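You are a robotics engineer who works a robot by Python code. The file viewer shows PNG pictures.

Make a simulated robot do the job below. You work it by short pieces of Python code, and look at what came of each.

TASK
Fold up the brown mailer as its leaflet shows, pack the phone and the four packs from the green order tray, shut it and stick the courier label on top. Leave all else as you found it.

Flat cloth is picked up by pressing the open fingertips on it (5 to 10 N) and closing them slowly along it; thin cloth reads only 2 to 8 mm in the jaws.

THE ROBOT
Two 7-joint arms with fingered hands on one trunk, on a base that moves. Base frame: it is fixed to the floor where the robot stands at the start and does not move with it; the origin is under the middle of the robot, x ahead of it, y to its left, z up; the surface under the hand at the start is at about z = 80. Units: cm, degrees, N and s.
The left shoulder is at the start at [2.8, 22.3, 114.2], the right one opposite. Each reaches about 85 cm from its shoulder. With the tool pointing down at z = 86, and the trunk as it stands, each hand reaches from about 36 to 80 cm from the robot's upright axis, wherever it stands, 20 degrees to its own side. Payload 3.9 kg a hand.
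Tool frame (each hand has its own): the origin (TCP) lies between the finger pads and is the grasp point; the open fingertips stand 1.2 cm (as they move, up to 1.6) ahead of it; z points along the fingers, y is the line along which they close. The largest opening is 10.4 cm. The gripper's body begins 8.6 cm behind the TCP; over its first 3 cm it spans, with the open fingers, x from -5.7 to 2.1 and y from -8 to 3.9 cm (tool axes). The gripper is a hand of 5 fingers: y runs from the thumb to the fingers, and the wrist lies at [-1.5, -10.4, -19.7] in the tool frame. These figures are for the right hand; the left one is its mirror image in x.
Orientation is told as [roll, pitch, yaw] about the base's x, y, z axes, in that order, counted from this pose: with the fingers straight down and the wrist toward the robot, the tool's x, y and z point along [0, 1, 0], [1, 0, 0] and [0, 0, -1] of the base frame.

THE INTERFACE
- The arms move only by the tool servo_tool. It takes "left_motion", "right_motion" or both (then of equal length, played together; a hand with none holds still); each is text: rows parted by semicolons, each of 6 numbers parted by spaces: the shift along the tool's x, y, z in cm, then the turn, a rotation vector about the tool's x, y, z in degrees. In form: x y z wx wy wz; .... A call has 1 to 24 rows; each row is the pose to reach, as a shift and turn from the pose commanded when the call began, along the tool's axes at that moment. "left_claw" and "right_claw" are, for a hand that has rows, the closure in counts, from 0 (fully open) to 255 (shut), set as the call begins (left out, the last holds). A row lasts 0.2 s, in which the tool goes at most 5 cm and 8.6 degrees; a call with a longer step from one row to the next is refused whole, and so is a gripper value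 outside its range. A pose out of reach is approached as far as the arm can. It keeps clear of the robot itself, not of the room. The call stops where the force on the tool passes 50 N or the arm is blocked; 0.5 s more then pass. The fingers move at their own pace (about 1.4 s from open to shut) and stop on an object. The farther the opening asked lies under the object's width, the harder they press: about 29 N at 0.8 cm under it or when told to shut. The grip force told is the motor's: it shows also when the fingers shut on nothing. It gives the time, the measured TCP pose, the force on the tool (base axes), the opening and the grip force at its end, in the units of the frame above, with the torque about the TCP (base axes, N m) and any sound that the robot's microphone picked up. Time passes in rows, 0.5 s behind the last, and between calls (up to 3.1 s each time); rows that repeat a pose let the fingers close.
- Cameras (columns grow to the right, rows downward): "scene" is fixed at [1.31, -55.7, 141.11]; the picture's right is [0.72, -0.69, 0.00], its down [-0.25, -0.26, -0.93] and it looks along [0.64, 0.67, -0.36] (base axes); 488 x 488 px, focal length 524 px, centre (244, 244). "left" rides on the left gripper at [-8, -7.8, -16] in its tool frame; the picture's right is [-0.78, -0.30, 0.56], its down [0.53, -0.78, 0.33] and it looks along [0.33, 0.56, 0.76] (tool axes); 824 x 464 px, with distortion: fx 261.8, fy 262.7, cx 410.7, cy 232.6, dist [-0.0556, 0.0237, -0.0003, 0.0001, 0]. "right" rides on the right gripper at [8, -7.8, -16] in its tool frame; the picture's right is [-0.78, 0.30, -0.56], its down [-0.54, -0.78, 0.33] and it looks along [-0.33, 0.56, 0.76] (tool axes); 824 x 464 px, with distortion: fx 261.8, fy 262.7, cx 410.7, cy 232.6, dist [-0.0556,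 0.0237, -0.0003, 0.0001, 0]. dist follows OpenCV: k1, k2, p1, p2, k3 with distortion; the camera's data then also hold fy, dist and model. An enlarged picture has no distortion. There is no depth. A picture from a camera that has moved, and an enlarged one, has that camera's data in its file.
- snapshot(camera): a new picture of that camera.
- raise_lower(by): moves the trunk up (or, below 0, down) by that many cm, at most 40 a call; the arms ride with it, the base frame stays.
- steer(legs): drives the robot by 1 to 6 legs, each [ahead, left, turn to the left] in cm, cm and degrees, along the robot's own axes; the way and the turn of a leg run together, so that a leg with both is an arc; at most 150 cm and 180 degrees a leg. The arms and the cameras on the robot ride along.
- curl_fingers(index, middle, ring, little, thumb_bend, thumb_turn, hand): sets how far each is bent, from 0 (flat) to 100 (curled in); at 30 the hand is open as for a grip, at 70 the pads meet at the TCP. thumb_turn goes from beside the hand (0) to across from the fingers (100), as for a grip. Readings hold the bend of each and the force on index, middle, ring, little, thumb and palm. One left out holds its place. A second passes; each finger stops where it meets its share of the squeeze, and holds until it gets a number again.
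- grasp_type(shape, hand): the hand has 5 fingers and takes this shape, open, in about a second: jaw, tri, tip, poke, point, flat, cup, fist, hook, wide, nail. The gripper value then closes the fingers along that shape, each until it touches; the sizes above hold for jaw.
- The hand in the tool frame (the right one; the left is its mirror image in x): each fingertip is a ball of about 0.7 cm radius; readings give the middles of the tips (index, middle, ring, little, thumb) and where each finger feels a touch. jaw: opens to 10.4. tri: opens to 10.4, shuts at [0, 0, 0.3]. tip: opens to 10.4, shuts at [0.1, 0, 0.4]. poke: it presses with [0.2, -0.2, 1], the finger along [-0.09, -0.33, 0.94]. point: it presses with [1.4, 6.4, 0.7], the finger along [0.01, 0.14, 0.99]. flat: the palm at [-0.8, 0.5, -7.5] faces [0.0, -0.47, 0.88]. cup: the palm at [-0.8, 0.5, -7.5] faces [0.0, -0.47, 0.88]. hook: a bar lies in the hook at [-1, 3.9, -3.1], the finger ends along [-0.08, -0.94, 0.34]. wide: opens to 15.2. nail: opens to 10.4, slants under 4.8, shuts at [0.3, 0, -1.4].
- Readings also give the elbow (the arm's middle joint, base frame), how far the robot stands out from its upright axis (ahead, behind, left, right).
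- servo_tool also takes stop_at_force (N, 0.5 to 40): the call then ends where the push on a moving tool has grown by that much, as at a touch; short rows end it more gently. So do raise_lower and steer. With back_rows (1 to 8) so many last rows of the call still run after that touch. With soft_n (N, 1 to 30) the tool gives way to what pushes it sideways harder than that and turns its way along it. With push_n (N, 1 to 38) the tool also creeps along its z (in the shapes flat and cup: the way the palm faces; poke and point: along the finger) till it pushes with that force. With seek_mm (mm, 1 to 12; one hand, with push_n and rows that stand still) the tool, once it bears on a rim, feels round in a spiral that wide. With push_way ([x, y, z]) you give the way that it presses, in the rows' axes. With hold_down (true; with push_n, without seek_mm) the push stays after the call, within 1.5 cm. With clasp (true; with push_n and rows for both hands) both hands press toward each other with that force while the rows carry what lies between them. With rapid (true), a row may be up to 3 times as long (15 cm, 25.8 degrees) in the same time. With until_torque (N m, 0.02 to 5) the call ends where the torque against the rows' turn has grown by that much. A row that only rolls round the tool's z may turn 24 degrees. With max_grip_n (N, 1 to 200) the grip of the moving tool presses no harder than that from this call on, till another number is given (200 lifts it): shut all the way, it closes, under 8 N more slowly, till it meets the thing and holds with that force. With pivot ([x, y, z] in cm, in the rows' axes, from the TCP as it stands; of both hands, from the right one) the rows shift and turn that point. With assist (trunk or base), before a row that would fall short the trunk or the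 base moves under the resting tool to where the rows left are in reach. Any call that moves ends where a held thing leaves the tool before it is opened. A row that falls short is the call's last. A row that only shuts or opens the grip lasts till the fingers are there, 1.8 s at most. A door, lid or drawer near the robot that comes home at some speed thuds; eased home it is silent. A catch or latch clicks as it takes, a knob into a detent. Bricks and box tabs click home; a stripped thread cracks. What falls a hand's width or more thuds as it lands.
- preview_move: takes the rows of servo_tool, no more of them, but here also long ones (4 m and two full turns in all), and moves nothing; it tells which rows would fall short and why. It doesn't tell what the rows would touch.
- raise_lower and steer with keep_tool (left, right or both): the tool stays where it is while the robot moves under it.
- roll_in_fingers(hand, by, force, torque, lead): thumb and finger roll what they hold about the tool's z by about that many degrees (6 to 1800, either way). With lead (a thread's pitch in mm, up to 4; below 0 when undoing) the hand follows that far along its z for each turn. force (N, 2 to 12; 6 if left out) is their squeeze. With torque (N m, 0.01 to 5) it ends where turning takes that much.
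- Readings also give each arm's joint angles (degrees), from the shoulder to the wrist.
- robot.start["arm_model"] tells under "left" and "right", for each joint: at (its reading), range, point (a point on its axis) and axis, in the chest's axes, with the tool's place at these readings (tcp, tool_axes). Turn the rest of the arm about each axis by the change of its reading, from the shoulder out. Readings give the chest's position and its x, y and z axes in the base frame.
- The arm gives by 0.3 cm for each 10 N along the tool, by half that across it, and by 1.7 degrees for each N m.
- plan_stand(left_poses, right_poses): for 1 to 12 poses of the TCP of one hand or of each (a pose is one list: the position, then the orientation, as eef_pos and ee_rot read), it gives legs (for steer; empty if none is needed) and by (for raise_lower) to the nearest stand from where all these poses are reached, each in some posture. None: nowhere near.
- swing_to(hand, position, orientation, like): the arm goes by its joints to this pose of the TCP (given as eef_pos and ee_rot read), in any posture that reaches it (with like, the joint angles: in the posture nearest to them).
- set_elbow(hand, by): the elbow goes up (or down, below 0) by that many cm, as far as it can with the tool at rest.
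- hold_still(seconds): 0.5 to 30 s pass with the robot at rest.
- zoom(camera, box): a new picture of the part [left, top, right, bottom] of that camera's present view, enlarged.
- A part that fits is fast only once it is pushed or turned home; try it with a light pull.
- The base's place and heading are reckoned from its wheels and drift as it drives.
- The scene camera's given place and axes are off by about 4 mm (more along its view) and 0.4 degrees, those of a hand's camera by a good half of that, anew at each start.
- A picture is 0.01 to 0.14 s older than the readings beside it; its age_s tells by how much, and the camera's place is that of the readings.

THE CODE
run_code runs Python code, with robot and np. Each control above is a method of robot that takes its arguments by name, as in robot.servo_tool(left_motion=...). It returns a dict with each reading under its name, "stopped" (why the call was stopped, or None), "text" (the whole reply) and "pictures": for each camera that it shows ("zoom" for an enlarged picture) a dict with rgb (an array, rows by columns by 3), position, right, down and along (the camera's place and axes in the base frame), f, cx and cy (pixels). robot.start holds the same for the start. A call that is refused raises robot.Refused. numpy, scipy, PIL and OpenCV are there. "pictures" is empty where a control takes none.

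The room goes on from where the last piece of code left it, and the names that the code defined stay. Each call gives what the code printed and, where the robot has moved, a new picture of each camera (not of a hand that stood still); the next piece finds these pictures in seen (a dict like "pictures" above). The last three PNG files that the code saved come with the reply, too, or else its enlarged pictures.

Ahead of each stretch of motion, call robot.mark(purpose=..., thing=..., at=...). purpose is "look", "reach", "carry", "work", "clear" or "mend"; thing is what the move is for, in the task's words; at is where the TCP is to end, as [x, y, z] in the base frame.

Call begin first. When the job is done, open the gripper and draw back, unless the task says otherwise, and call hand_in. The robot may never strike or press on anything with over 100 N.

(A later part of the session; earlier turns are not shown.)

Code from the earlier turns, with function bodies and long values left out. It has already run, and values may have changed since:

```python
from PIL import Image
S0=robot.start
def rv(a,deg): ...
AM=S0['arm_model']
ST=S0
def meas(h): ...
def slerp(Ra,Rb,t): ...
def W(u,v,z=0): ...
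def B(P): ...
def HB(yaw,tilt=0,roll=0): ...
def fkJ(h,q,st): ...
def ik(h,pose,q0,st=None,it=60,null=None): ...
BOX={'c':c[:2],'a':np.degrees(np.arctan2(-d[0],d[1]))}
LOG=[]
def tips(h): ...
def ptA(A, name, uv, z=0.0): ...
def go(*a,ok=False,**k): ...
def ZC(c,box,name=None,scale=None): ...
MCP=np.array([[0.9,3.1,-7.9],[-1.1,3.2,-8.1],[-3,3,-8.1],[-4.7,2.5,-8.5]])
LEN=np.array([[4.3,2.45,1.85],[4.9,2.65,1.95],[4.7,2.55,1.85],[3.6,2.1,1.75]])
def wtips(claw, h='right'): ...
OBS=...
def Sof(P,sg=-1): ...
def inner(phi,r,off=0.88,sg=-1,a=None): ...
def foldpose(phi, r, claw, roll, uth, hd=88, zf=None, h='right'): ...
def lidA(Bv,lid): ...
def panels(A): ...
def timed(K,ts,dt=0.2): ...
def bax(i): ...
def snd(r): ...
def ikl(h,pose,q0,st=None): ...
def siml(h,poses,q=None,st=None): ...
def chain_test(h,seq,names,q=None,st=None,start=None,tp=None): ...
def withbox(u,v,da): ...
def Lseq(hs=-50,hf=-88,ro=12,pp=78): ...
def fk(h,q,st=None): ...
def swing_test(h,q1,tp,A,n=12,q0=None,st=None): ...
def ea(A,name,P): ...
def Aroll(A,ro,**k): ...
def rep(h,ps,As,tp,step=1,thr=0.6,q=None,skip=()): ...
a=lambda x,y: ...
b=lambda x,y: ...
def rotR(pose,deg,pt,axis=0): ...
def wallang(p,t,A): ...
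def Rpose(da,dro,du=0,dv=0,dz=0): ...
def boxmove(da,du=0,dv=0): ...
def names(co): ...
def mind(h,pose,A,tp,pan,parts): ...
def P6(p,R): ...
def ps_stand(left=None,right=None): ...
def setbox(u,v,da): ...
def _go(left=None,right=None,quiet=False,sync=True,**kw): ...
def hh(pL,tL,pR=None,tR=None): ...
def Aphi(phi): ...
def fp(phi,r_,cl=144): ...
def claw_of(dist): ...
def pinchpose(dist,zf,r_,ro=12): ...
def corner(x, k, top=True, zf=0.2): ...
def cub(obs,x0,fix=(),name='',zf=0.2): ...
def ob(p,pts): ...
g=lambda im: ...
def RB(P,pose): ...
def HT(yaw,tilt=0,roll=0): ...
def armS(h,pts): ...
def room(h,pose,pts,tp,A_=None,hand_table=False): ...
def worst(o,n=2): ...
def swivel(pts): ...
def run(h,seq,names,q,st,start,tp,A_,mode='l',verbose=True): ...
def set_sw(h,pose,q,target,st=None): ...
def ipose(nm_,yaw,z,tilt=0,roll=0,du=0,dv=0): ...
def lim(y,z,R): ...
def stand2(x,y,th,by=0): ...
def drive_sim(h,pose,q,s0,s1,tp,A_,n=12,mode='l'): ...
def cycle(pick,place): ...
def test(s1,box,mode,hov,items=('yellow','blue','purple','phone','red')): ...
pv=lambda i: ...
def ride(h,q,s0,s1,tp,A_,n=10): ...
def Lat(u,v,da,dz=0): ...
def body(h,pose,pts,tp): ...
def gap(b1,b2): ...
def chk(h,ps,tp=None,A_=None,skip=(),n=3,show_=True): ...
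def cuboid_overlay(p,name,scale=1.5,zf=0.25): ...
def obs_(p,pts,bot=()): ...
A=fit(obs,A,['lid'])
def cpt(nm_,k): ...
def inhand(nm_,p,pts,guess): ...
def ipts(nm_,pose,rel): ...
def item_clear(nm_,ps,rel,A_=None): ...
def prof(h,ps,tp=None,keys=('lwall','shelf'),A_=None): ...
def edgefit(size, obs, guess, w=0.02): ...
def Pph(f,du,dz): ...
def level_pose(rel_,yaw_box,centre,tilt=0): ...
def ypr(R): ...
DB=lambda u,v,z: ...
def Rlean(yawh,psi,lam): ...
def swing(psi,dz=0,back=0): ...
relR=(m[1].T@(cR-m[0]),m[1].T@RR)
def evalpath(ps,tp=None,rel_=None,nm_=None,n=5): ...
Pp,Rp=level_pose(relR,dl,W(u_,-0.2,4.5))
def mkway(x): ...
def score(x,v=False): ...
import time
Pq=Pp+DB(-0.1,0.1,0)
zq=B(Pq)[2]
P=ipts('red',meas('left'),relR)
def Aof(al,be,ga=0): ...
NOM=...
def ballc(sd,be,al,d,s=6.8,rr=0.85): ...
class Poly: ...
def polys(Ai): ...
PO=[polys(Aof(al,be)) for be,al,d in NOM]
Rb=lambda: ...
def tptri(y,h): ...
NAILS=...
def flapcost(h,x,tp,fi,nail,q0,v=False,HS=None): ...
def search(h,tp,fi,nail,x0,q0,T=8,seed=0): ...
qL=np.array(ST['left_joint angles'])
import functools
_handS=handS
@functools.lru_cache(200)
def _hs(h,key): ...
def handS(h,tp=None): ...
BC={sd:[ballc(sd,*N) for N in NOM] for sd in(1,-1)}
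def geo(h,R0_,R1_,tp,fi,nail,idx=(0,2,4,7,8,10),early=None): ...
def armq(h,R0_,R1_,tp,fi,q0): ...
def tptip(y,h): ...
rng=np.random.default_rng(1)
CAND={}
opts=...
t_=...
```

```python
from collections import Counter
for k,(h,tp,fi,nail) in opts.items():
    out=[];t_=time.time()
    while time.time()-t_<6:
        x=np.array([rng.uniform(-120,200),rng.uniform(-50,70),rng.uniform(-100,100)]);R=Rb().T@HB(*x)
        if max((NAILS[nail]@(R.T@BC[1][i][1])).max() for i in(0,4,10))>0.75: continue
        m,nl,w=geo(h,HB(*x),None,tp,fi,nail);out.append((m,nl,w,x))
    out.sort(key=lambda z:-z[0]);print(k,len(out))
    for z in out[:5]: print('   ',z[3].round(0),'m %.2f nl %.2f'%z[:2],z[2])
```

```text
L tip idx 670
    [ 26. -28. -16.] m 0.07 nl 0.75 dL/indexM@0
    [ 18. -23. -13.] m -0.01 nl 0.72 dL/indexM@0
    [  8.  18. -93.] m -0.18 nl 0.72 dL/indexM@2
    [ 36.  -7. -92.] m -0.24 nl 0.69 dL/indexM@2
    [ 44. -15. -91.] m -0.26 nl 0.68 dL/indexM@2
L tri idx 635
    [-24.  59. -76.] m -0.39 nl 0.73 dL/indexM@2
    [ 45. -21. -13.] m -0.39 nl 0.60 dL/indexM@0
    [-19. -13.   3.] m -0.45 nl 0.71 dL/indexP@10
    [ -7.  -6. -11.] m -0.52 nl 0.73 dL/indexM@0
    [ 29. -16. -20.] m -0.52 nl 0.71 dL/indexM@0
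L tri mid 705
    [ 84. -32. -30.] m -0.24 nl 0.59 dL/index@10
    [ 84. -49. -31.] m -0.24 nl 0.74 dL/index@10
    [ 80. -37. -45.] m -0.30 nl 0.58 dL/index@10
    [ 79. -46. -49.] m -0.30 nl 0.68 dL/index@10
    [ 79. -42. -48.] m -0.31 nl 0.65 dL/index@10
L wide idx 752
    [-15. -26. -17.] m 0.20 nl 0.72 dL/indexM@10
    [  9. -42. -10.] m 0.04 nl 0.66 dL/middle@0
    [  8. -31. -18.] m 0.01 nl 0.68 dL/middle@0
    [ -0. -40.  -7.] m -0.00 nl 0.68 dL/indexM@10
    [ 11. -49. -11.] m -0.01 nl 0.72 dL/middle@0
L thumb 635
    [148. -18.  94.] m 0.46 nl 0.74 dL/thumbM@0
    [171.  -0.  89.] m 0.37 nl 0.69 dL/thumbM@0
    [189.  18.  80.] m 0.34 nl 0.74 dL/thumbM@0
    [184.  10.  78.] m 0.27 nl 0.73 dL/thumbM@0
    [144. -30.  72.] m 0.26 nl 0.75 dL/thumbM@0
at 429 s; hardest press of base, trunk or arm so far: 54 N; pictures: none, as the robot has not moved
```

```python
FN=('index','middle','ring','little','thumb')
def geo2(h,x,tp,fi,nail,idx=(0,2,4,7,8,10)):
    sd=1 if h=='left' else -1;nm,P,r=handS(h,tp);nm=np.array(nm);own=nm==FN[fi];ownM=nm==FN[fi]+'M';fl='dL' if sd>0 else 'dR';mn={};nl=0;Q0=Rb().T
    for i in idx:
        R=Q0@HB(*(x[:3]+x[3:6]*i/10));c,n=BC[sd][i];nl=max(nl,(NAILS[nail]@(R.T@n)).max());X=c+(P-tp[fi])@R.T
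        for k,Q in PO[i].items():
            d=Q.d(X)-r+(own*1.2+ownM*1.0 if k==fl else own*0.3);j=d.argmin();kk=k+'/'+nm[j];mn[kk]=min(mn.get(kk,9),d[j])
    return 3*sum(max(0,1.1-d)**2 for d in mn.values())+20*max(0,nl-0.55)**2+2e-5*(x[3:6]**2).sum(),mn,nl
def arm2(h,x,tp,fi,q0):
    sd=1 if h=='left' else -1;q=np.array(q0,float);rg=np.array(AM[h]['range']);o={};em=0;qs=[];jm=99
    for i in (0,3,10):
        R=HB(*(x[:3]+x[3:6]*i/10));p=(W(*BC[sd][i][0])-R@tp[fi],R)
        q,e,pts=ik(h,p,q,it=25);em=max(em,e);qs.append(q.round().astype(int));mg=np.minimum(q-rg[:,0],rg[:,1]-q);jm=min(jm,mg.min())
        for k,vv in room(h,p,pts,tp).items(): o[k]=min(o.get(k,99),vv)
        w=np.array(ST['chest axes'])@(pts[5]-np.array(ST['chest position']));o['chest']=min(o.get('chest',99),max(w[0]-25,abs(w[1])-24))
    return sum(max(0,1.8-d)**2 for d in o.values())+5*em+0.01*max(0,6-jm)**2,o,em,qs
def opt(h,tp,fi,nail,x0,q0,T=8,seed=0):
    rng=np.random.default_rng(seed);x=np.array(x0,float);best=geo2(h,x,tp,fi,nail)[0]+arm2(h,x,tp,fi,q0)[0];t_=time.time();n=0
    while time.time()-t_<T:
        y=x+rng.normal(size=6)*rng.choice([2,6,15])*(rng.random(6)<.5);c=geo2(h,y,tp,fi,nail)[0];n+=1
        if c<best:
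            c+=arm2(h,y,tp,fi,q0)[0]
            if c<best: best,x=c,y
    c,mn,nl=geo2(h,x,tp,fi,nail);c2,o,em,qs=arm2(h,x,tp,fi,q0)
    print(x.round(0),'cost %.2f n%d'%(best,n),'|',worst(mn,4),'| nail %.2f |'%nl,worst(o,3),'e%.1f'%em,qs[0],qs[2]);return x,best
XL={}
for k,x0 in (('L tip idx',[26,-28,-16,0,0,0]),('L tip idx',[30,-5,-85,0,0,0]),('L tri idx',[45,-21,-13,0,0,0]),('L wide idx',[0,-35,-12,0,0,0]),('L wide idx',[30,-20,-40,0,0,0]),('L tri mid',[80,-35,-35,0,0,0])):
    h,tp,fi,nail=opts[k];print(k,end=' ');XL[k,tuple(x0)]=opt(h,tp,fi,nail,x0,qL,T=8)
```

```text
L tip idx [ 30. -17. -11. -36.  17.  -3.] cost 1.01 n589 | dL/indexP 0.6 dL/middleP 1.2 dL/index 1.2 lid/indexP 1.5 | nail 0.67 | shelf/wrist 1.7 lwall/elbow 1.8 printer/index 4.6 e0.0 [ 105   57  -59   82   88 -100   24] [ 86  82 -53  96 115 -80 -19]
L tip idx [ 24. -24. -92.  12.   3.   1.] cost 1.67 n392 | dL/index 0.9 SL/ringM 1.2 F/ringM 1.5 SL/ringP 2.6 | nail 0.79 | table/wrist 1.8 lwall/elbow 1.8 printer/index 4.6 e0.0 [  87   45  -56   21  156 -112   -2] [ 24  72 -11  80 164 -77  -3]
L tri idx [  2. -12.   2. -10.  11. -16.] cost 2.13 n697 | dL/middle 0.4 dL/indexP 0.8 dL/index 1.2 SL/middle 1.6 | nail 0.67 | shelf/wrist 1.5 lwall/elbow 2.5 printer/index 4.6 e0.0 [105  58 -59  81  87 -97  -8] [ 87  80 -53  94 115 -82 -20]
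L wide idx [ -2.   3. -10.   1. -14.  -9.] cost 1.85 n760 | dL/middle 0.4 dL/indexP 1.0 SL/middle 1.2 lid/indexP 2.0 | nail 0.67 | shelf/wrist 1.8 lwall/elbow 2.3 printer/middle 4.2 e0.0 [ 93  72 -56  86 106 -78 -16] [ 90  81 -57  94 114 -89 -11]
L wide idx [  4.   7. -25. -34.   3.  18.] cost 3.67 n581 | dL/middle 0.2 dL/index 1.2 SL/middle 1.4 lid/middleM 2.6 | nail 0.78 | lwall/elbow 1.9 shelf/wrist 2.3 printer/middle 3.8 e0.0 [ 88  75 -56  86 118 -72 -10] [ 81  80 -55  83 128 -83 -57]
L tri mid [ 79. -38. -32.  23. -33.  -5.] cost 5.38 n642 | dL/index 0.1 dL/indexM 0.4 tuck/thumb 1.1 tuck/thumbM 1.1 | nail 0.73 | shelf/cam 1.6 lwall/elbow 1.7 printer/middle 4.6 e0.0 [102  61 -57  84  98 -92  70] [ 83  82 -54  92 129 -80  69]
at 429 s; hardest press of base, trunk or arm so far: 54 N; pictures: none, as the robot has not moved
```

```python
import inspect
ps=robot.snapshot(camera='scene')['pictures']['scene'];pl=robot.snapshot(camera='left')['pictures']['left'];pr=robot.snapshot(camera='right')['pictures']['right']
Image.fromarray(ps['rgb']).resize((976,976),Image.LANCZOS).save('s.png')
Image.fromarray(pl['rgb']).resize((1236,696),Image.LANCZOS).save('l.png')
Image.fromarray(pr['rgb']).resize((1236,696),Image.LANCZOS).save('r.png')
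```

```text
at 429 s; hardest press of base, trunk or arm so far: 54 N; pictures: s.png, l.png, r.png
```

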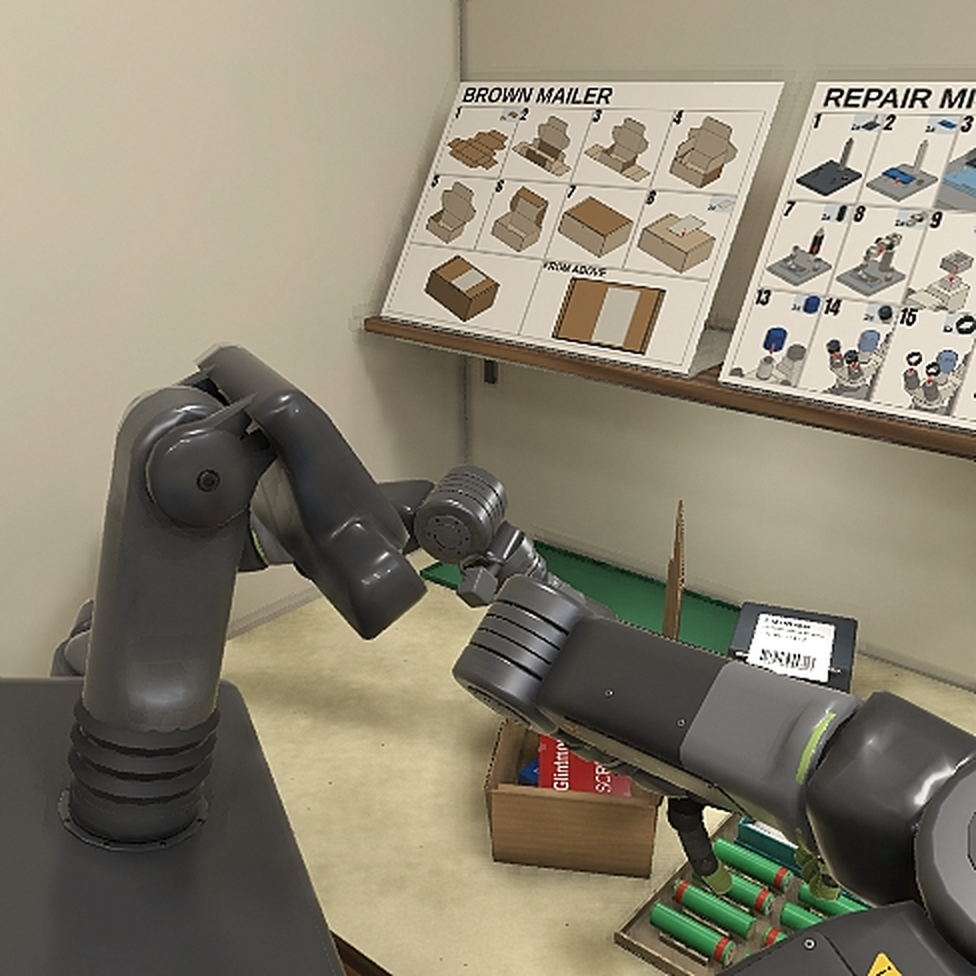

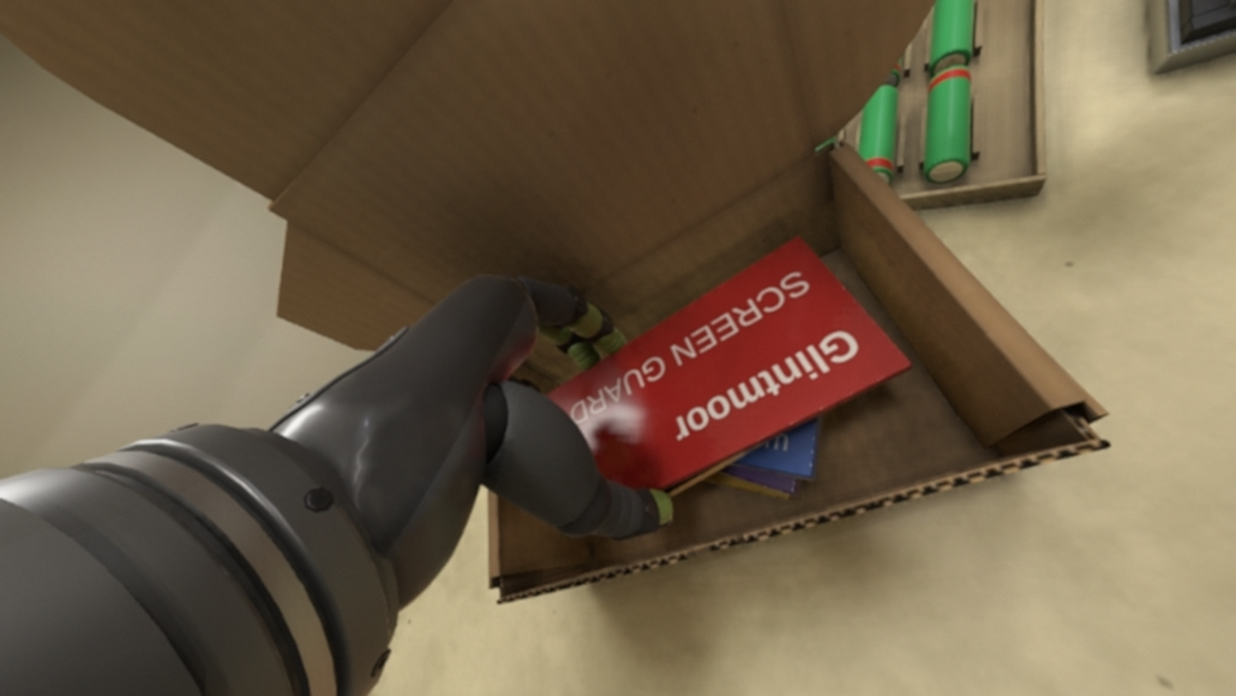

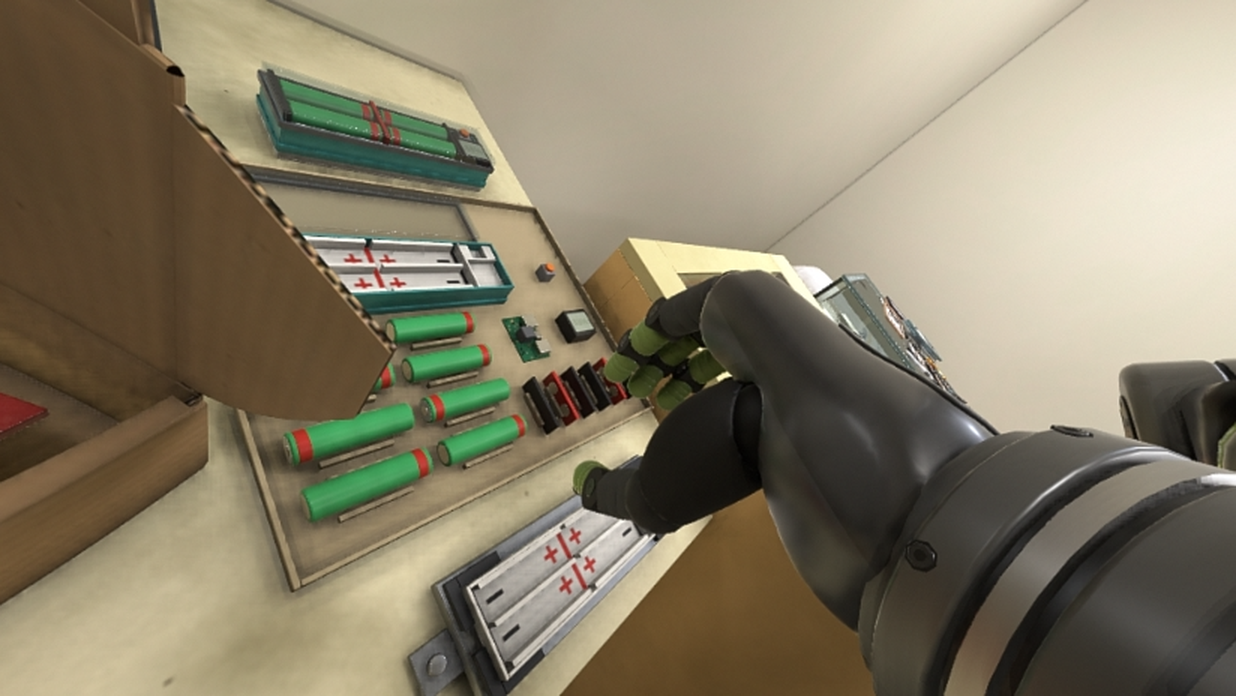

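```python
p=robot.zoom(camera='scene',box=[205,80,295,135])['pictures']['zoom'];Image.fromarray(p['rgb']).resize((p['rgb'].shape[1]*2,p['rgb'].shape[0]*2),Image.LANCZOS).save('a.png')
p=robot.zoom(camera='scene',box=[275,85,365,145])['pictures']['zoom'];Image.fromarray(p['rgb']).resize((p['rgb'].shape[1]*2,p['rgb'].shape[0]*2),Image.LANCZOS).save('b.png')
p=robot.zoom(camera='scene',box=[200,120,350,185])['pictures']['zoom'];Image.fromarray(p['rgb']).resize((p['rgb'].shape[1]*2,p['rgb'].shape[0]*2),Image.LANCZOS).save('c.png')
print(p['rgb'].shape)
```

```text
(488, 488, 3)
at 429 s; hardest press of base, trunk or arm so far: 54 N; pictures: a.png, b.png, c.png
```

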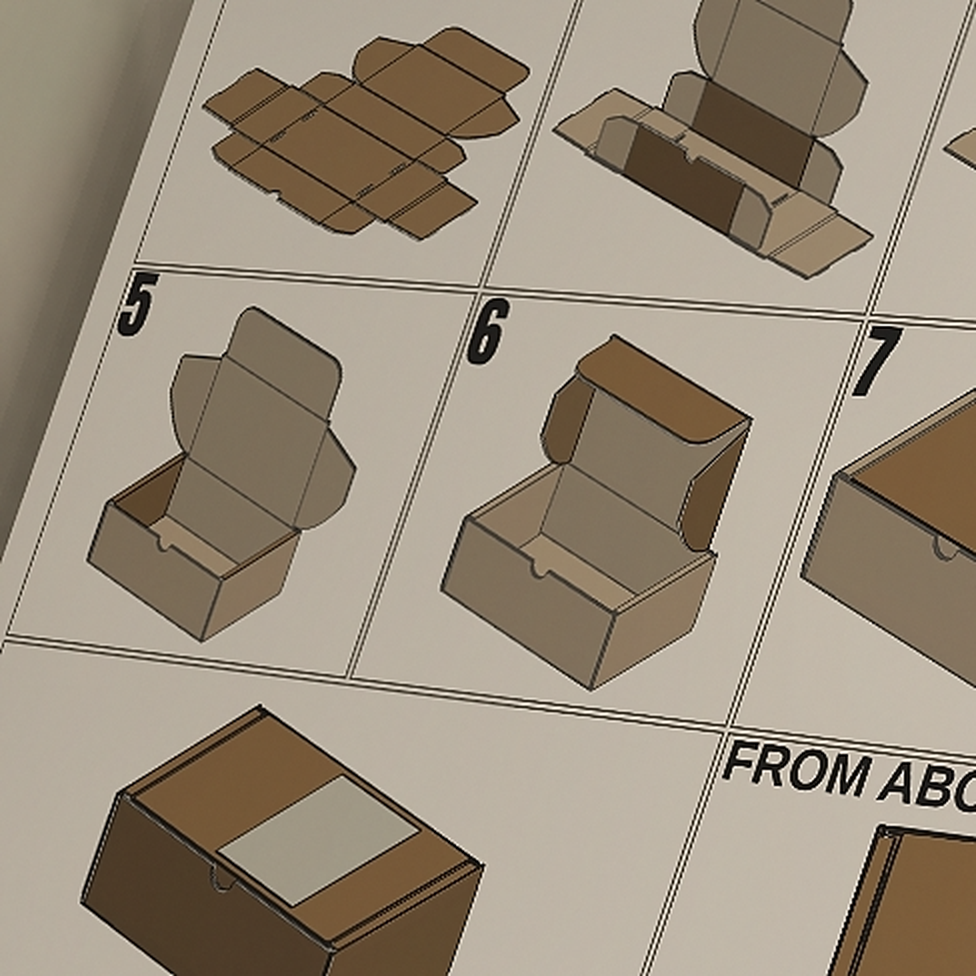

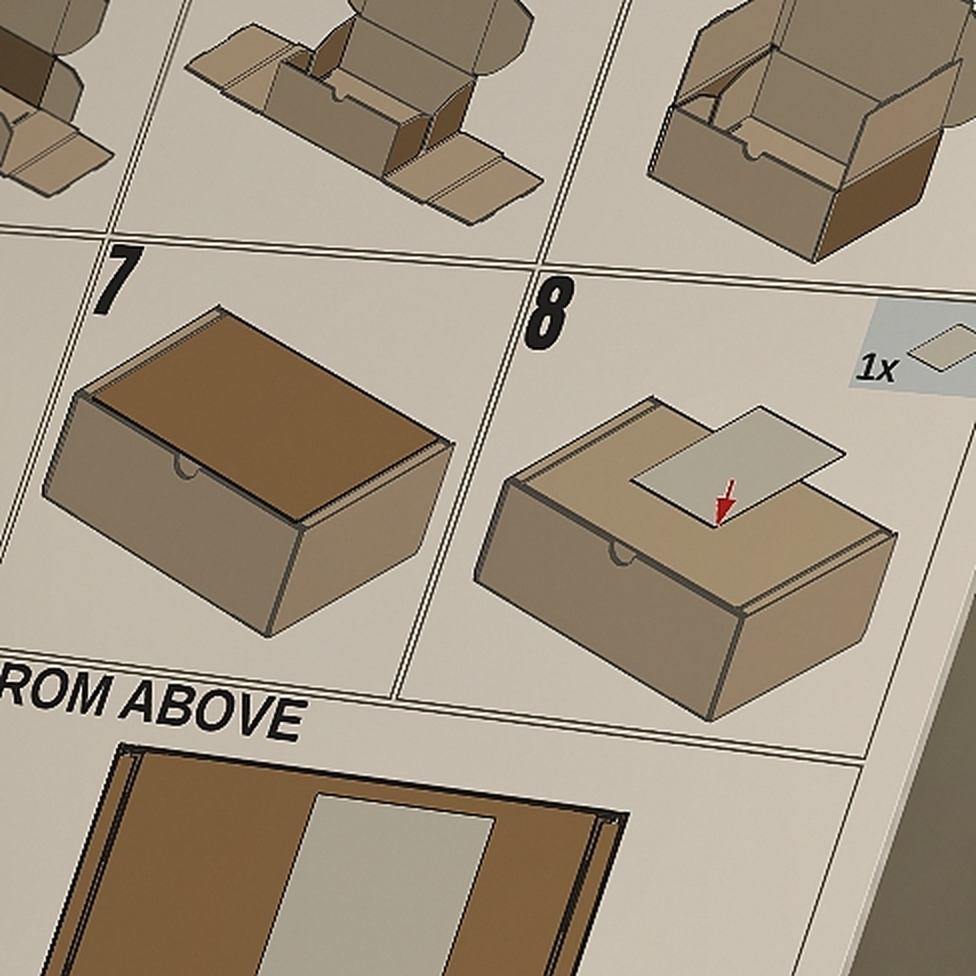

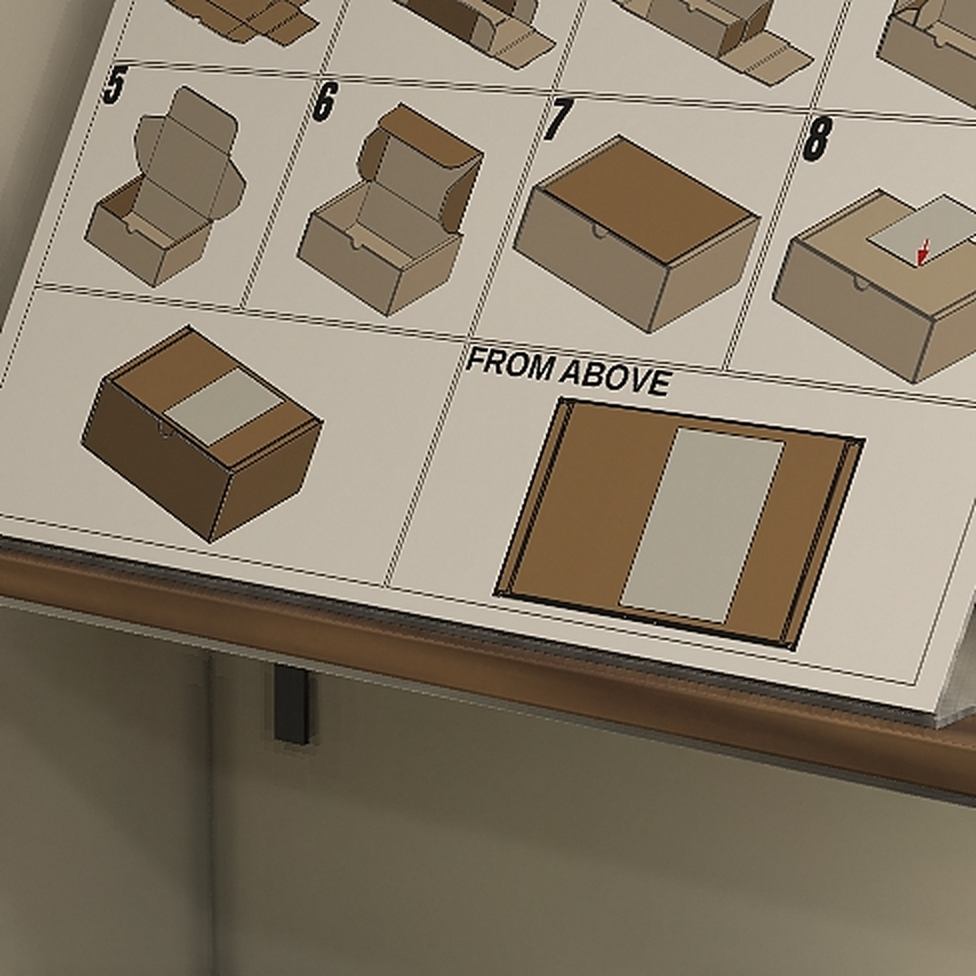

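```python
print(S0['left_joint angles'],S0['right_joint angles']);print(AM['left']['range']);print(AM['right']['range'])
print(NOM);print({k:np.round(v,2).tolist() for k,v in NAILS.items()});print(FN);print(XL if 'XL' in globals() else None)
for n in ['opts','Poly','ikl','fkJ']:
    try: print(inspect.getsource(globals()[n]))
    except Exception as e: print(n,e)
for h in ('left','right'):
    P,R,pts,axs,J=fkJ(h,np.array(ST[h+'_joint angles'],float),ST);print(h,B(np.array(pts)).round(0).tolist())
print(OBS);print(MCP,LEN)
print([ (i,np.round(l['right_joint angles']).astype(int).tolist()) for i,l in enumerate(LOG) if 'right_joint angles' in l][::8])
```

```text
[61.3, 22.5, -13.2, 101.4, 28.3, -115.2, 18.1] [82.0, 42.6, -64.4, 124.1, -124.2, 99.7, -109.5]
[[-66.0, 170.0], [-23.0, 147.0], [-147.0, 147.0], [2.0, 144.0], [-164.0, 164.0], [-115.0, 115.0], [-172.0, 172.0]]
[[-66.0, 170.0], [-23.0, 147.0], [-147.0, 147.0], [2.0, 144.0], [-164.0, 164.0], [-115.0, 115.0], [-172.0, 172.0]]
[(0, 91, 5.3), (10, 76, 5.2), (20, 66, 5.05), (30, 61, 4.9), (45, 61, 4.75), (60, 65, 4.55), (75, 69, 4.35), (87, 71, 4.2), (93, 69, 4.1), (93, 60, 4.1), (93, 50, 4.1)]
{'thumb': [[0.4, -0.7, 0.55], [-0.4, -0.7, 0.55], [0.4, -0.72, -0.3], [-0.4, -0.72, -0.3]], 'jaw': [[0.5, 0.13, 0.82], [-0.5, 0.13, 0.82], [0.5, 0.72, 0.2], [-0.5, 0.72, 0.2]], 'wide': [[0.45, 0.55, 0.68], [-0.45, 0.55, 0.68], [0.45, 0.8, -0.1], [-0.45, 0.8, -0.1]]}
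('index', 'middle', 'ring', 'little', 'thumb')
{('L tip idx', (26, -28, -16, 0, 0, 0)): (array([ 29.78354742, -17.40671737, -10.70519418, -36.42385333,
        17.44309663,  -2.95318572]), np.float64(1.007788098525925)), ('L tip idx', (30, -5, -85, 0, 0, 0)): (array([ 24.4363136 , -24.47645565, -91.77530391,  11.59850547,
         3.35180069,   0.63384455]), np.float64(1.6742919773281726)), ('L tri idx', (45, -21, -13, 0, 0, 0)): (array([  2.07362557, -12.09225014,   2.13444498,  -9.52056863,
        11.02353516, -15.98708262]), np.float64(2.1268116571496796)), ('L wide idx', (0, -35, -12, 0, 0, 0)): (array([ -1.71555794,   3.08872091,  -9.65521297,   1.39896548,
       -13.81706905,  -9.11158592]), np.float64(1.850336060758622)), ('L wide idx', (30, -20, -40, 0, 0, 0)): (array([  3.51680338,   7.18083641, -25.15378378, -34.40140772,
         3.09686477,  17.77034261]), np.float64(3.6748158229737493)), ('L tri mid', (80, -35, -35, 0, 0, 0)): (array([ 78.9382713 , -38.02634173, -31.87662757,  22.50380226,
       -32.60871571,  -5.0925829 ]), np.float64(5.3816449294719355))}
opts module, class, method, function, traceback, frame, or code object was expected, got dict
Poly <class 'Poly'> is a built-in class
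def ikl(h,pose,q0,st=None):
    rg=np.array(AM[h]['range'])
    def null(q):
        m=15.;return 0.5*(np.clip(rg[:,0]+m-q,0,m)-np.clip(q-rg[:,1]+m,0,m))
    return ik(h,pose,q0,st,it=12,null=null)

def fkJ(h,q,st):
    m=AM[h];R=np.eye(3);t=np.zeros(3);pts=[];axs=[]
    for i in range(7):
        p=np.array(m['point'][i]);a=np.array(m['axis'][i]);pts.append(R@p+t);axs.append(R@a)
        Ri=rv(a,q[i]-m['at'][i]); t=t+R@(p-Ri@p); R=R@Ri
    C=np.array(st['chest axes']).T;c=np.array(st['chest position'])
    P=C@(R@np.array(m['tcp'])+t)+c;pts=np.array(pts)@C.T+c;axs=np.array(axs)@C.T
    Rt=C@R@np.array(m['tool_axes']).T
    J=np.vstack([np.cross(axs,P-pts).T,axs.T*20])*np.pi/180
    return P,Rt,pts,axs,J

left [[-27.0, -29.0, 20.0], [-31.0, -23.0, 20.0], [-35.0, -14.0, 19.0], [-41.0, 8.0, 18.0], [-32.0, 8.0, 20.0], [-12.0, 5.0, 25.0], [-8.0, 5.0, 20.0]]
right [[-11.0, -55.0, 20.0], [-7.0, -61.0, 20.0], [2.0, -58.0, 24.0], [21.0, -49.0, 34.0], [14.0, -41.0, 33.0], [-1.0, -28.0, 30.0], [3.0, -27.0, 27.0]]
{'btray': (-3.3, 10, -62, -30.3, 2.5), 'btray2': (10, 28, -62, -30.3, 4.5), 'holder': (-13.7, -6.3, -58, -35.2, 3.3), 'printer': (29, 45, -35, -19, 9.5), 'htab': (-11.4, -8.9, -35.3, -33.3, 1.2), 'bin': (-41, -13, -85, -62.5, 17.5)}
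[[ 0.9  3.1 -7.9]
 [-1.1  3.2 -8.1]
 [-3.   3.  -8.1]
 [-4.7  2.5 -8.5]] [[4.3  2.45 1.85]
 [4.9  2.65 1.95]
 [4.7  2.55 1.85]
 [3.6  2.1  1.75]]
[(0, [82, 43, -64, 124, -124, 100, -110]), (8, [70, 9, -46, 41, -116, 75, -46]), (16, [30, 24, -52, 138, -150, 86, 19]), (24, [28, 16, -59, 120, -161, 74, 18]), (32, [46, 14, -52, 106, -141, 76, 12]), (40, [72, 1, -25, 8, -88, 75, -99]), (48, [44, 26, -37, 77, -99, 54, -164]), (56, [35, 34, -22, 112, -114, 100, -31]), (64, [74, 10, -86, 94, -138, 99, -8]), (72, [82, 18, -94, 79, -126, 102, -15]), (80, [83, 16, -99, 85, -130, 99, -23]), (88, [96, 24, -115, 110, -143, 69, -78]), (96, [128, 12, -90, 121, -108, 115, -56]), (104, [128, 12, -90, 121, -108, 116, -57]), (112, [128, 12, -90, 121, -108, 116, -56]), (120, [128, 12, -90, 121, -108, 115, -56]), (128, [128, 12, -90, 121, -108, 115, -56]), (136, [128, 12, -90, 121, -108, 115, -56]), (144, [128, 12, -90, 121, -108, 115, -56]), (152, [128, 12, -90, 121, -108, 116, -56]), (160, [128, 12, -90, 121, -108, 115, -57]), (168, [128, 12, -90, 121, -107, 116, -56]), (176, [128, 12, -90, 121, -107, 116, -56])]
at 429 s; hardest press of base, trunk or arm so far: 54 N; pictures: none, as the robot has not moved
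```

```python
def q0s(h,pose,n=12,seed=0):
    rng=np.random.default_rng(seed);rg=np.array(AM[h]['range']);out=[]
    for k in range(n):
        q=np.array([70,25,-60,100,-130,80,-20.]) if h=='right' else np.array([80,70,-55,100,80,-80,10.])
        if k: q=np.clip(q+rng.normal(size=7)*[25,20,25,20,40,30,70],rg[:,0]+5,rg[:,1]-5)
        q,e,pts=ik(h,pose,q,it=50)
        if e<0.1:
            mg=np.minimum(q-rg[:,0],rg[:,1]-q).min();out.append((mg,q))
    return [q for m,q in sorted(out,key=lambda x:-x[0])]
XR={}
def gsearch(h,tp,fi,nail,N=2500,seed=1):
    rng=np.random.default_rng(seed);res=[]
    for k in range(N):
        x=np.r_[rng.uniform(0,260),rng.uniform(-70,70),rng.uniform(-90,90),0,0,0]
        R=HB(*x[:3]);wr=B(W(*BC[-1][7][0])+R@(np.array([-1.5,-10.4,-19.7])-tp[fi]))
        if wr[1]>-12 or wr[2]<9: continue
        res.append((geo2(h,x,tp,fi,nail,idx=(0,4,7,10))[0],x))
    res.sort(key=lambda r:r[0]);return res
t_=time.time()
for nm,tp,fi,nail in [('tip thumb',tptip(5.9,'right'),4,'thumb'),('tip idx',tptip(5.9,'right'),0,'jaw'),('wide thumb',wtips(0,'right'),4,'thumb')]:
    res=gsearch('right',tp,fi,nail,N=1200);print(nm,len(res),time.time()-t_)
    for c,x in res[:6]: print('   %.2f'%c,x[:3].round(0))
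    XR[nm]=res[:30]
```

```text
tip thumb 582 3.7346749305725098
   0.14 [124.  59. -44.]
   0.36 [113.  67. -63.]
   0.37 [119.  62. -62.]
   0.42 [122.  58. -89.]
   0.45 [117.  62. -80.]
   0.48 [128.  66. -39.]
tip idx 639 7.761047124862671
   1.31 [258. -64.  59.]
   1.46 [103.  10.  24.]
   1.49 [84. 60. 76.]
   1.51 [ 33. -48.  84.]
   1.52 [123.  26. -29.]
   1.61 [78. -4. 23.]
wide thumb 559 11.557145118713379
   0.03 [131.  49. -29.]
   0.04 [119.  69. -14.]
   0.12 [124.  59. -44.]
   0.19 [145.  38. -38.]
   0.30 [113.  67. -63.]
   0.31 [119.  62. -62.]
at 429 s; hardest press of base, trunk or arm so far: 54 N; pictures: none, as the robot has not moved
```

```python
RES={}
for nm,tp,fi,nail,xs in [('wide thumb',wtips(0,'right'),4,'thumb',[(131,49,-29),(145,38,-38),(119,69,-14)]),('tip thumb',tptip(5.9,'right'),4,'thumb',[(124,59,-44)]),('tip idx',tptip(5.9,'right'),0,'jaw',[(103,10,24),(123,26,-29)])]:
    for x in xs:
        R=HB(*x);p=(W(*BC[-1][0][0])-R@tp[fi],R);qq=q0s('right',p,n=8)
        print(nm,x,[q.round().astype(int).tolist() for q in qq[:3]])
        if qq: RES[(nm,x)]=opt('right',tp,fi,nail,np.r_[x,0,0,0],qq[0],T=6)+(qq[0],)
```

```text
wide thumb (131, 49, -29) [[86, 24, -62, 112, -69, 31, 125], [67, 9, -39, 112, -89, 56, 131], [69, 12, -41, 112, -88, 53, 131]]
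[163. -10. -34.  11.   7.   5.] cost 1.53 n433 | dR/thumbM 0.4 dR/thumb 1.1 tuck/palm 1.2 SR/thumb 1.9 | nail 0.55 | chest 1.7 bin/elbow 1.9 counter/elbow 9.0 e0.0 [117  11 -84 109 -88  53 143] [110  -1 -83 100 -79  52 130]
wide thumb (145, 38, -38) [[88, 22, -62, 111, -67, 42, 114], [79, 16, -50, 111, -77, 53, 119], [70, 7, -39, 111, -87, 66, 121]]
[140.   0. -32.  37. -19.   9.] cost 1.95 n289 | dR/thumbM 0.3 dR/thumb 1.1 tuck/ring 1.3 SR/thumb 1.9 | nail 0.47 | chest 1.6 bin/elbow 3.1 btray/thumb 9.6 e0.0 [117  11 -84 107 -98  51 167] [116  -9 -88  95 -83  61 137]
wide thumb (119, 69, -14) [[73, 25, -55, 113, -55, 19, 117], [73, 25, -55, 113, -56, 20, 117], [73, 25, -56, 113, -54, 19, 116]]
[119.  54. -41.   9.  -4.   7.] cost 0.17 n337 | dR/thumbM 0.9 dR/thumb 1.1 tuck/palm 1.4 SR/thumb 1.9 | nail 0.50 | bin/upper 2.3 bin/elbow 3.5 chest 5.0 e0.0 [ 120   29 -104  121  -70  -13  129] [ 119   12 -107  115  -61  -16  127]
tip thumb (124, 59, -44) [[65, 23, -44, 119, -77, 40, 107], [73, 29, -54, 119, -67, 30, 102], [59, 16, -37, 119, -83, 49, 109]]
[136.  92. -58. -31. -24.  -5.] cost 56.37 n218 | dR/thumb 1.1 SR/thumb 1.9 lid/thumb 3.6 tuck/littleM 4.6 | nail 0.66 | holder/fore -3.2 table/fore -1.9 bin/elbow -1.7 e0.0 [ 59   7 -32  87 -37  88  59] [  45    5  -54  126 -129   37  109]
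tip idx (103, 10, 24) [[79, 22, -40, 108, -88, 84, -164], [92, 32, -59, 108, -76, 67, -166], [92, 32, -59, 108, -76, 67, -166]]
[105. -27.  -4.  -5.  13.  -6.] cost 11.34 n232 | tuck/palm 0.1 dR/indexP 0.2 lid/ringP 0.7 lid/indexP 0.8 | nail 0.86 | bin/elbow 0.6 chest 0.6 counter/elbow 7.2 e0.0 [ 109    4  -60   89  -91  111 -167] [ 105   -2  -66  105 -105  100 -147]
tip idx (123, 26, -29) [[62, 18, -28, 122, -107, 78, 143], [64, 21, -31, 122, -105, 74, 145], [57, 7, -19, 122, -112, 90, 139]]
[106.  57.  10.  -8.  -9.  25.] cost 3.84 n185 | dR/index 1.2 SR/index 2.0 lid/indexM 3.1 lid/index 4.3 | nail 0.94 | btray/thumb 1.2 holder/thumb 1.6 bin/elbow 1.8 e0.0 [  32   10  -18  126 -105   57  158] [  11  -23  -23  132 -140   78  172]
at 429 s; hardest press of base, trunk or arm so far: 54 N; pictures: none, as the robot has not moved
```

```python
NOM=[(0,91,5.3),(10,76,5.2),(20,66,5.05),(30,61,4.9),(45,61,4.75),(60,65,4.55),(75,69,4.35),(87,71,4.2),(93,69,4.1),(93,56,4.0),(93,43,3.95)]
PO=[polys(Aof(al,be)) for be,al,d in NOM]
BC={sd:[ballc(sd,be,al,d) for be,al,d in NOM] for sd in (1,-1)}
print(np.array([c for c,n in BC[1]]).round(2))
P=panels(Aof(43,93));print(P['SL'].round(2),P['dL'].round(2),P['lid'].round(2),P['tuck'].round(2),P['F'].round(2),P.keys())
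_arm2=arm2
def arm2(h,x,tp,fi,q0):
    c,o,em,qs=_arm2(h,x,tp,fi,q0)
    return c+0.004*sum(max(0,28-abs(q[5]))**2 for q in qs)+0.3*max(0,4-min(v for k,v in o.items() if k.startswith('bin')))**2,o,em,qs
tpR=wtips(0,'right')
for x,q in [((119,54,-41,9,-4,7),[100,20,-75,115,-70,25,125]),((131,40,-35,0,0,0),[100,15,-70,112,-75,35,130]),((131,49,-29,0,0,0),[86,24,-62,112,-69,31,125])]:
    RES[x]=opt('right',tpR,4,'thumb',np.array(x,float),np.array(q,float),T=12)
```

```text
[[ 7.53 15.02 14.08]
 [ 4.85 14.99 13.88]
 [ 2.94 14.76 13.13]
 [ 1.76 14.39 12.42]
 [ 0.85 13.68 11.91]
 [ 0.5  12.73 11.98]
 [ 0.4  11.67 12.22]
 [ 0.42 10.79 12.38]
 [ 0.26 10.35 12.16]
 [-0.59 10.36 10.68]
 [-1.14 10.36  9.02]]
[[-6.55 10.8   0.2 ]
 [-6.55 10.8   7.35]
 [ 6.55 10.8   7.35]
 [ 6.55 10.8   0.2 ]] [[ 6.45  9.72  7.4 ]
 [ 5.22  9.64  6.53]
 [ 3.53  9.56  5.99]
 [-1.57  9.4   6.5 ]
 [-4.53  9.4   9.27]
 [-1.93  9.72 15.21]] [[ 6.56 -9.72  7.3 ]
 [-2.47 -9.72 15.72]
 [-2.47  9.72 15.72]
 [ 6.56  9.72  7.3 ]] [[-2.47 -9.27 15.72]
 [-5.62 -9.27 18.65]
 [-6.72 -8.6  19.68]
 [-7.16 -7.1  20.09]
 [-7.16  7.1  20.09]
 [-6.72  8.6  19.68]
 [-5.62  9.27 18.65]
 [-2.47  9.27 15.72]] [[ -6.45 -10.5    0.2 ]
 [ -6.82 -10.5    7.19]
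 [ -6.82  -1.07   7.19]
 [ -6.76   0.     6.14]
 [ -6.82   1.07   7.19]
 [ -6.82  10.5    7.19]
 [ -6.45  10.5    0.2 ]] dict_keys(['base', 'F', 'B', 'lid', 'tuck', 'eFL', 'eBL', 'dL', 'SL', 'rL', 'IL', 'eFR', 'eBR', 'dR', 'SR', 'rR', 'IR'])
[142.   1. -34.  46. -27.  17.] cost 1.91 n802 | dR/thumbM 0.3 tuck/ring 1.1 SR/thumb 1.1 dR/thumb 1.1 | nail 0.58 | chest 1.6 bin/upper 8.3 btray/thumb 9.2 e0.0 [130  12 -98 109 -92  35 167] [125 -12 -96  93 -70  58 125]
[141.  -0. -32.  42. -14.   6.] cost 1.84 n949 | dR/thumbM 0.3 tuck/palm 1.1 SR/thumb 1.1 dR/thumb 1.1 | nail 0.57 | chest 1.7 bin/elbow 5.3 btray/thumb 9.2 e0.0 [121  11 -88 107 -96  48 167] [115  -6 -89  98 -79  55 128]
[164. -11. -25.  15.   1.  -4.] cost 1.92 n910 | dR/thumbM 0.4 tuck/palm 1.1 SR/thumb 1.1 dR/thumb 1.1 | nail 0.56 | chest 2.3 bin/elbow 3.2 btray/thumb 9.2 e0.0 [117   8 -83 101 -79  61 139] [111  -4 -86 100 -83  54 131]
at 429 s; hardest press of base, trunk or arm so far: 54 N; pictures: none, as the robot has not moved
```

```python
seen_=[]
for i,l in enumerate(LOG):
    for h in ('left','right'):
        if h+'_fingertips' in l:
            t=np.array(l[h+'_fingertips'],float)
            if h=='left': t[:,0]*=-1
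            if all(np.abs(t-s).max()>2.2 for s in seen_):
                seen_.append(t);print(i,h,l.get(h+'_shape'),l.get(h+'_finger bends',l.get(h+'_bends')),t.round(1).tolist())
print([k for k in ST.keys()])
ch=[(round(l['chest position'][2],1),np.round(l['chest position'],1).tolist(),np.round(l['chest axes'][0],2).tolist()) for l in LOG if 'chest position' in l]
last=None
for c in ch:
    if last is None or np.linalg.norm(np.array(c[1])-last)>1.5: print(c);last=np.array(c[1])
```

```text
0 left jaw None [[0.6, 5.8, 0.3], [-1.0, 5.9, 0.4], [-2.7, 6.0, -0.1], [-4.3, 5.8, -1.9], [-0.0, -5.9, 0.1]]
1 left jaw None [[0.6, 0.7, 0.4], [-1.2, 0.8, 0.4], [-2.6, 0.9, -0.0], [-4.3, 1.1, -1.2], [0.0, -1.1, 0.1]]
15 left fingers None [[0.6, 5.9, 0.3], [-1.1, 8.4, -0.4], [-3.0, 8.4, -1.2], [-4.8, 6.8, -2.6], [0.0, -6.0, 0.1]]
17 left wide None [[0.6, 8.3, -1.4], [-1.0, 8.4, -1.4], [-2.8, 8.4, -1.5], [-4.4, 7.5, -3.4], [-0.1, -8.2, -1.4]]
44 right fingers None [[0.5, 4.4, 0.8], [-1.0, 6.0, 0.3], [-2.7, 5.7, 0.1], [-4.3, 5.5, -1.8], [0.5, -1.9, 0.3]]
51 right wide None [[0.7, 4.2, 0.5], [-1.2, 3.6, 0.3], [-2.7, 5.3, -0.0], [-4.2, 5.1, -1.6], [0.1, -1.8, 0.4]]
63 right wide None [[0.6, 1.7, 0.4], [-1.1, 2.3, 0.3], [-2.8, 2.3, -0.0], [-4.2, 4.3, -1.3], [0.0, -2.6, 0.3]]
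149 left tri None [[0.7, 6.0, 0.2], [-0.9, 6.0, 0.3], [-2.6, -0.7, -5.3], [-3.6, -0.8, -5.5], [0.1, -6.0, 0.1]]
157 left tri None [[0.8, 3.2, 0.4], [-0.9, 2.9, 0.4], [-2.5, -0.6, -6.2], [-3.6, -0.7, -6.8], [-0.0, -3.4, 0.3]]
163 left fingers None [[0.6, 0.2, 0.2], [-1.0, 0.3, -0.8], [-2.6, -0.7, -5.6], [-3.5, -0.8, -6.2], [0.1, -6.0, 0.2]]
164 left fingers None [[0.4, -1.5, -1.9], [-1.1, -1.5, -4.4], [-2.6, -0.7, -5.6], [-3.5, -0.8, -6.2], [0.1, -6.0, 0.2]]
165 left fingers None [[0.5, -1.2, -4.8], [-1.0, -1.2, -4.9], [-2.6, -0.7, -5.6], [-3.5, -0.8, -6.2], [-0.7, -5.6, 0.1]]
['stopped', 'text', 't', 'left_eef_pos', 'left_ee_rot', 'left_contact_force', 'left_wrist_torque', 'left_opening', 'left_grip_force', 'left_shape', 'left_bend', 'left_finger forces', 'left_fingertips', 'left_joint angles', 'left_elbow', 'right_eef_pos', 'right_ee_rot', 'right_contact_force', 'right_wrist_torque', 'right_opening', 'right_grip_force', 'right_shape', 'right_bend', 'right_finger forces', 'right_fingertips', 'right_joint angles', 'right_elbow', 'trunk travel left (down, up)', 'robot x, y, heading', 'stands out', 'chest position', 'chest axes', 'pictures', 'arm_model', "left joints allow a turn about the tool's z of", "right joints allow a turn about the tool's z of", 'the left forearm leant on something, up to 55 N', 'hardest press of base, trunk or arm so far', 'stops so far', 'stopped in row 6 (left hand)', 'left_still pressing with', 'left_touch', 'right_touch', 'stopped in row 6 (right hand)', 'left_mean force', 'right_mean force', 'stopped in row 1 (left hand)', 'stopped in row 5 (right hand)', 'right hand out of reach, approached as far as the arm can', 'stopped in row 1 (right hand)', 'stopped in row 12 (right hand)', 'heard', 'stopped in row 5 (left hand)', 'right_still pressing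 with', 'stopped in row 7 (left hand)', 'stopped in row 2 (left hand)', 'stopped in row 12 (left hand)', 'stopped in row 8 (left hand)']
(114.5, [2.2, -6.4, 114.5], [0.97, 0.22, -0.07])
(114.5, [4.4, -9.8, 114.5], [0.97, 0.22, -0.07])
(114.3, [-3.1, -11.4, 114.3], [0.97, 0.22, -0.07])
(113.9, [9.9, -10.8, 113.9], [0.93, -0.36, -0.07])
(101.1, [14.5, -12.7, 101.1], [0.91, -0.35, -0.23])
at 429 s; hardest press of base, trunk or arm so far: 54 N; pictures: none, as the robot has not moved
```

```python
def tppoint(h):
    t=np.array([[1.4,6.3,0.0],[-1.1,-0.9,-5.6],[-2.52,-0.7,-5.8],[-3.6,-0.8,-6.4],[1.2,-0.3,-2.2]])
    if h=='left': t[:,0]*=-1
    return t
NAILS['point']=np.array([[0.45,0.62,0.62],[-0.45,0.62,0.62],[0.45,0.8,-0.2],[-0.45,0.8,-0.2]])
def gs2(h,tp,fi,nail,N=3000,seed=1):
    rng=np.random.default_rng(seed);res=[];sd=1 if h=='left' else -1;Q0=Rb().T
    while len(res)<N:
        x=np.r_[rng.uniform(-180,180),rng.uniform(-85,85),rng.uniform(-180,180),0,0,0]
        R=HB(*x[:3]);wr=B(W(*BC[sd][7][0])+R@(np.array([-1.5*-sd,-10.4,-19.7])-tp[fi]))
        if wr[1]*sd<5 or wr[2]<10 or wr[0]>14: continue
        if max((NAILS[nail]@((Q0@R).T@BC[sd][i][1])).max() for i in (0,7))>0.8: continue
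        res.append((geo2(h,x,tp,fi,nail,idx=(0,4,7,10))[0],x,wr))
    res.sort(key=lambda r:r[0]);return res
t_=time.time();res=gs2('right',tppoint('right'),0,'point',N=1500);print(time.time()-t_)
for c,x,wr in res[:25]:
    R=HB(*x[:3]);p=(W(*BC[-1][4][0])-R@tppoint('right')[0],R);qq=q0s('right',p,n=3)
    print('%.2f'%c,x[:3].round(0),'wrist',wr.round(0),'finger',(Rb().T@R[:,2]).round(2),'pad',(Rb().T@-R[:,1]).round(2),[q.round().astype(int).tolist() for q in qq[:1]])
XR['point']=res[:40]
```

```text
13.750181198120117
0.00 [-33. -37.  20.] wrist [ -7. -20.  36.] finger [-0.36  0.56 -0.75] pad [-0.78  0.26  0.57] [[123, -3, -76, 107, -88, 95, -4]]
0.01 [-30. -34.  17.] wrist [ -7. -18.  36.] finger [-0.36  0.49 -0.8 ] pad [-0.8   0.28  0.53] [[126, -4, -78, 103, -83, 95, -8]]
0.01 [-27. -34.  22.] wrist [ -8. -20.  35.] finger [-0.36  0.52 -0.77] pad [-0.83  0.19  0.52] [[125, -2, -78, 108, -88, 94, -7]]
0.02 [-63. -58.  35.] wrist [-11. -25.  31.] finger [-0.12  0.9  -0.43] pad [-0.68  0.24  0.7 ] [[103, -8, -68, 122, -122, 113, 24]]
0.05 [-12. -31.  16.] wrist [ -6. -19.  36.] finger [-0.46  0.33 -0.82] pad [-0.86  0.04  0.5 ] [[135, 1, -86, 105, -75, 83, -28]]
0.05 [-78. -70.  43.] wrist [-14. -27.  27.] finger [ 0.04  0.97 -0.25] pad [-0.7   0.2   0.68] [[107, -11, -78, 126, -132, 114, 40]]
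0.06 [-48. -39.  30.] wrist [-12. -21.  33.] finger [-0.13  0.73 -0.67] pad [-0.76  0.36  0.54] [[111, -12, -70, 110, -108, 114, 14]]
0.07 [-58. -48.  50.] wrist [-16. -25.  27.] finger [ 0.05  0.9  -0.43] pad [-0.84  0.27  0.47] [[117, -14, -83, 121, -122, 113, 33]]
0.07 [-44. -36.  30.] wrist [-12. -20.  33.] finger [-0.14  0.7  -0.7 ] pad [-0.78  0.35  0.51] [[111, -12, -70, 109, -106, 114, 11]]
0.07 [-48. -54.  25.] wrist [ -5. -24.  34.] finger [-0.36  0.76 -0.54] pad [-0.65  0.21  0.73] [[112, 2, -69, 117, -101, 95, 11]]
0.07 [-81. -76.  44.] wrist [-14. -28.  25.] finger [ 0.01  0.98 -0.17] pad [-0.7   0.13  0.7 ] [[105, -9, -79, 130, -138, 114, 41]]
0.08 [-70. -55.  33.] wrist [-12. -23.  32.] finger [ 0.01  0.88 -0.47] pad [-0.62  0.38  0.69] [[109, -12, -71, 115, -116, 114, 34]]
0.08 [-86. -78.  49.] wrist [-16. -28.  24.] finger [ 0.08  0.99 -0.14] pad [-0.75  0.15  0.65] [[113, -12, -86, 128, -137, 113, 50]]
0.10 [-89. -81.  50.] wrist [-16. -28.  23.] finger [ 0.09  0.99 -0.1 ] pad [-0.76  0.14  0.63] [[114, -13, -89, 129, -138, 113, 53]]
0.11 [-29. -43.  22.] wrist [ -5. -22.  35.] finger [-0.46  0.57 -0.68] pad [-0.77  0.14  0.63] [[124, 3, -77, 112, -88, 86, -8]]
0.12 [-40. -39.  19.] wrist [ -7. -19.  36.] finger [-0.32  0.6  -0.73] pad [-0.72  0.34  0.6 ] [[120, -5, -74, 105, -89, 99, 3]]
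0.12 [-18. -34.  20.] wrist [ -6. -21.  36.] finger [-0.45  0.44 -0.78] pad [-0.85  0.07  0.53] [[130, 2, -82, 109, -82, 85, -19]]
0.13 [-88. -77.  35.] wrist [-13. -27.  28.] finger [ 0.1   0.98 -0.19] pad [-0.56  0.21  0.8 ] [[105, -10, -75, 125, -132, 114, 48]]
0.13 [-33. -27.  32.] wrist [-13. -21.  32.] finger [-0.13  0.64 -0.75] pad [-0.88  0.27  0.39] [[114, -12, -73, 111, -107, 114, 5]]
0.14 [-84. -80.  57.] wrist [-16. -29.  21.] finger [ 0.04  0.99 -0.1 ] pad [-0.84  0.09  0.54] [[118, -14, -93, 131, -141, 112, 51]]
0.14 [-37. -48.  24.] wrist [ -4. -23.  35.] finger [-0.44  0.66 -0.61] pad [-0.71  0.15  0.68] [[119, 4, -74, 115, -93, 88, 0]]
0.15 [ 79.  84. 112.] wrist [-18. -29.  15.] finger [0.1  0.99 0.04] pad [-0.93  0.08  0.37] []
0.15 [-87. -81.  38.] wrist [-13. -28.  26.] finger [ 0.05  0.99 -0.12] pad [-0.61  0.13  0.78] [[103, -9, -77, 130, -139, 113, 45]]
0.16 [-39. -31.  30.] wrist [-13. -20.  33.] finger [-0.12  0.65 -0.75] pad [-0.83  0.35  0.44] [[113, -13, -72, 108, -105, 115, 9]]
0.16 [-76. -68.  87.] wrist [-19. -28.  11.] finger [ 0.14  0.99 -0.02] pad [-0.99  0.14  0.05] []
at 429 s; hardest press of base, trunk or arm so far: 54 N; pictures: none, as the robot has not moved
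```

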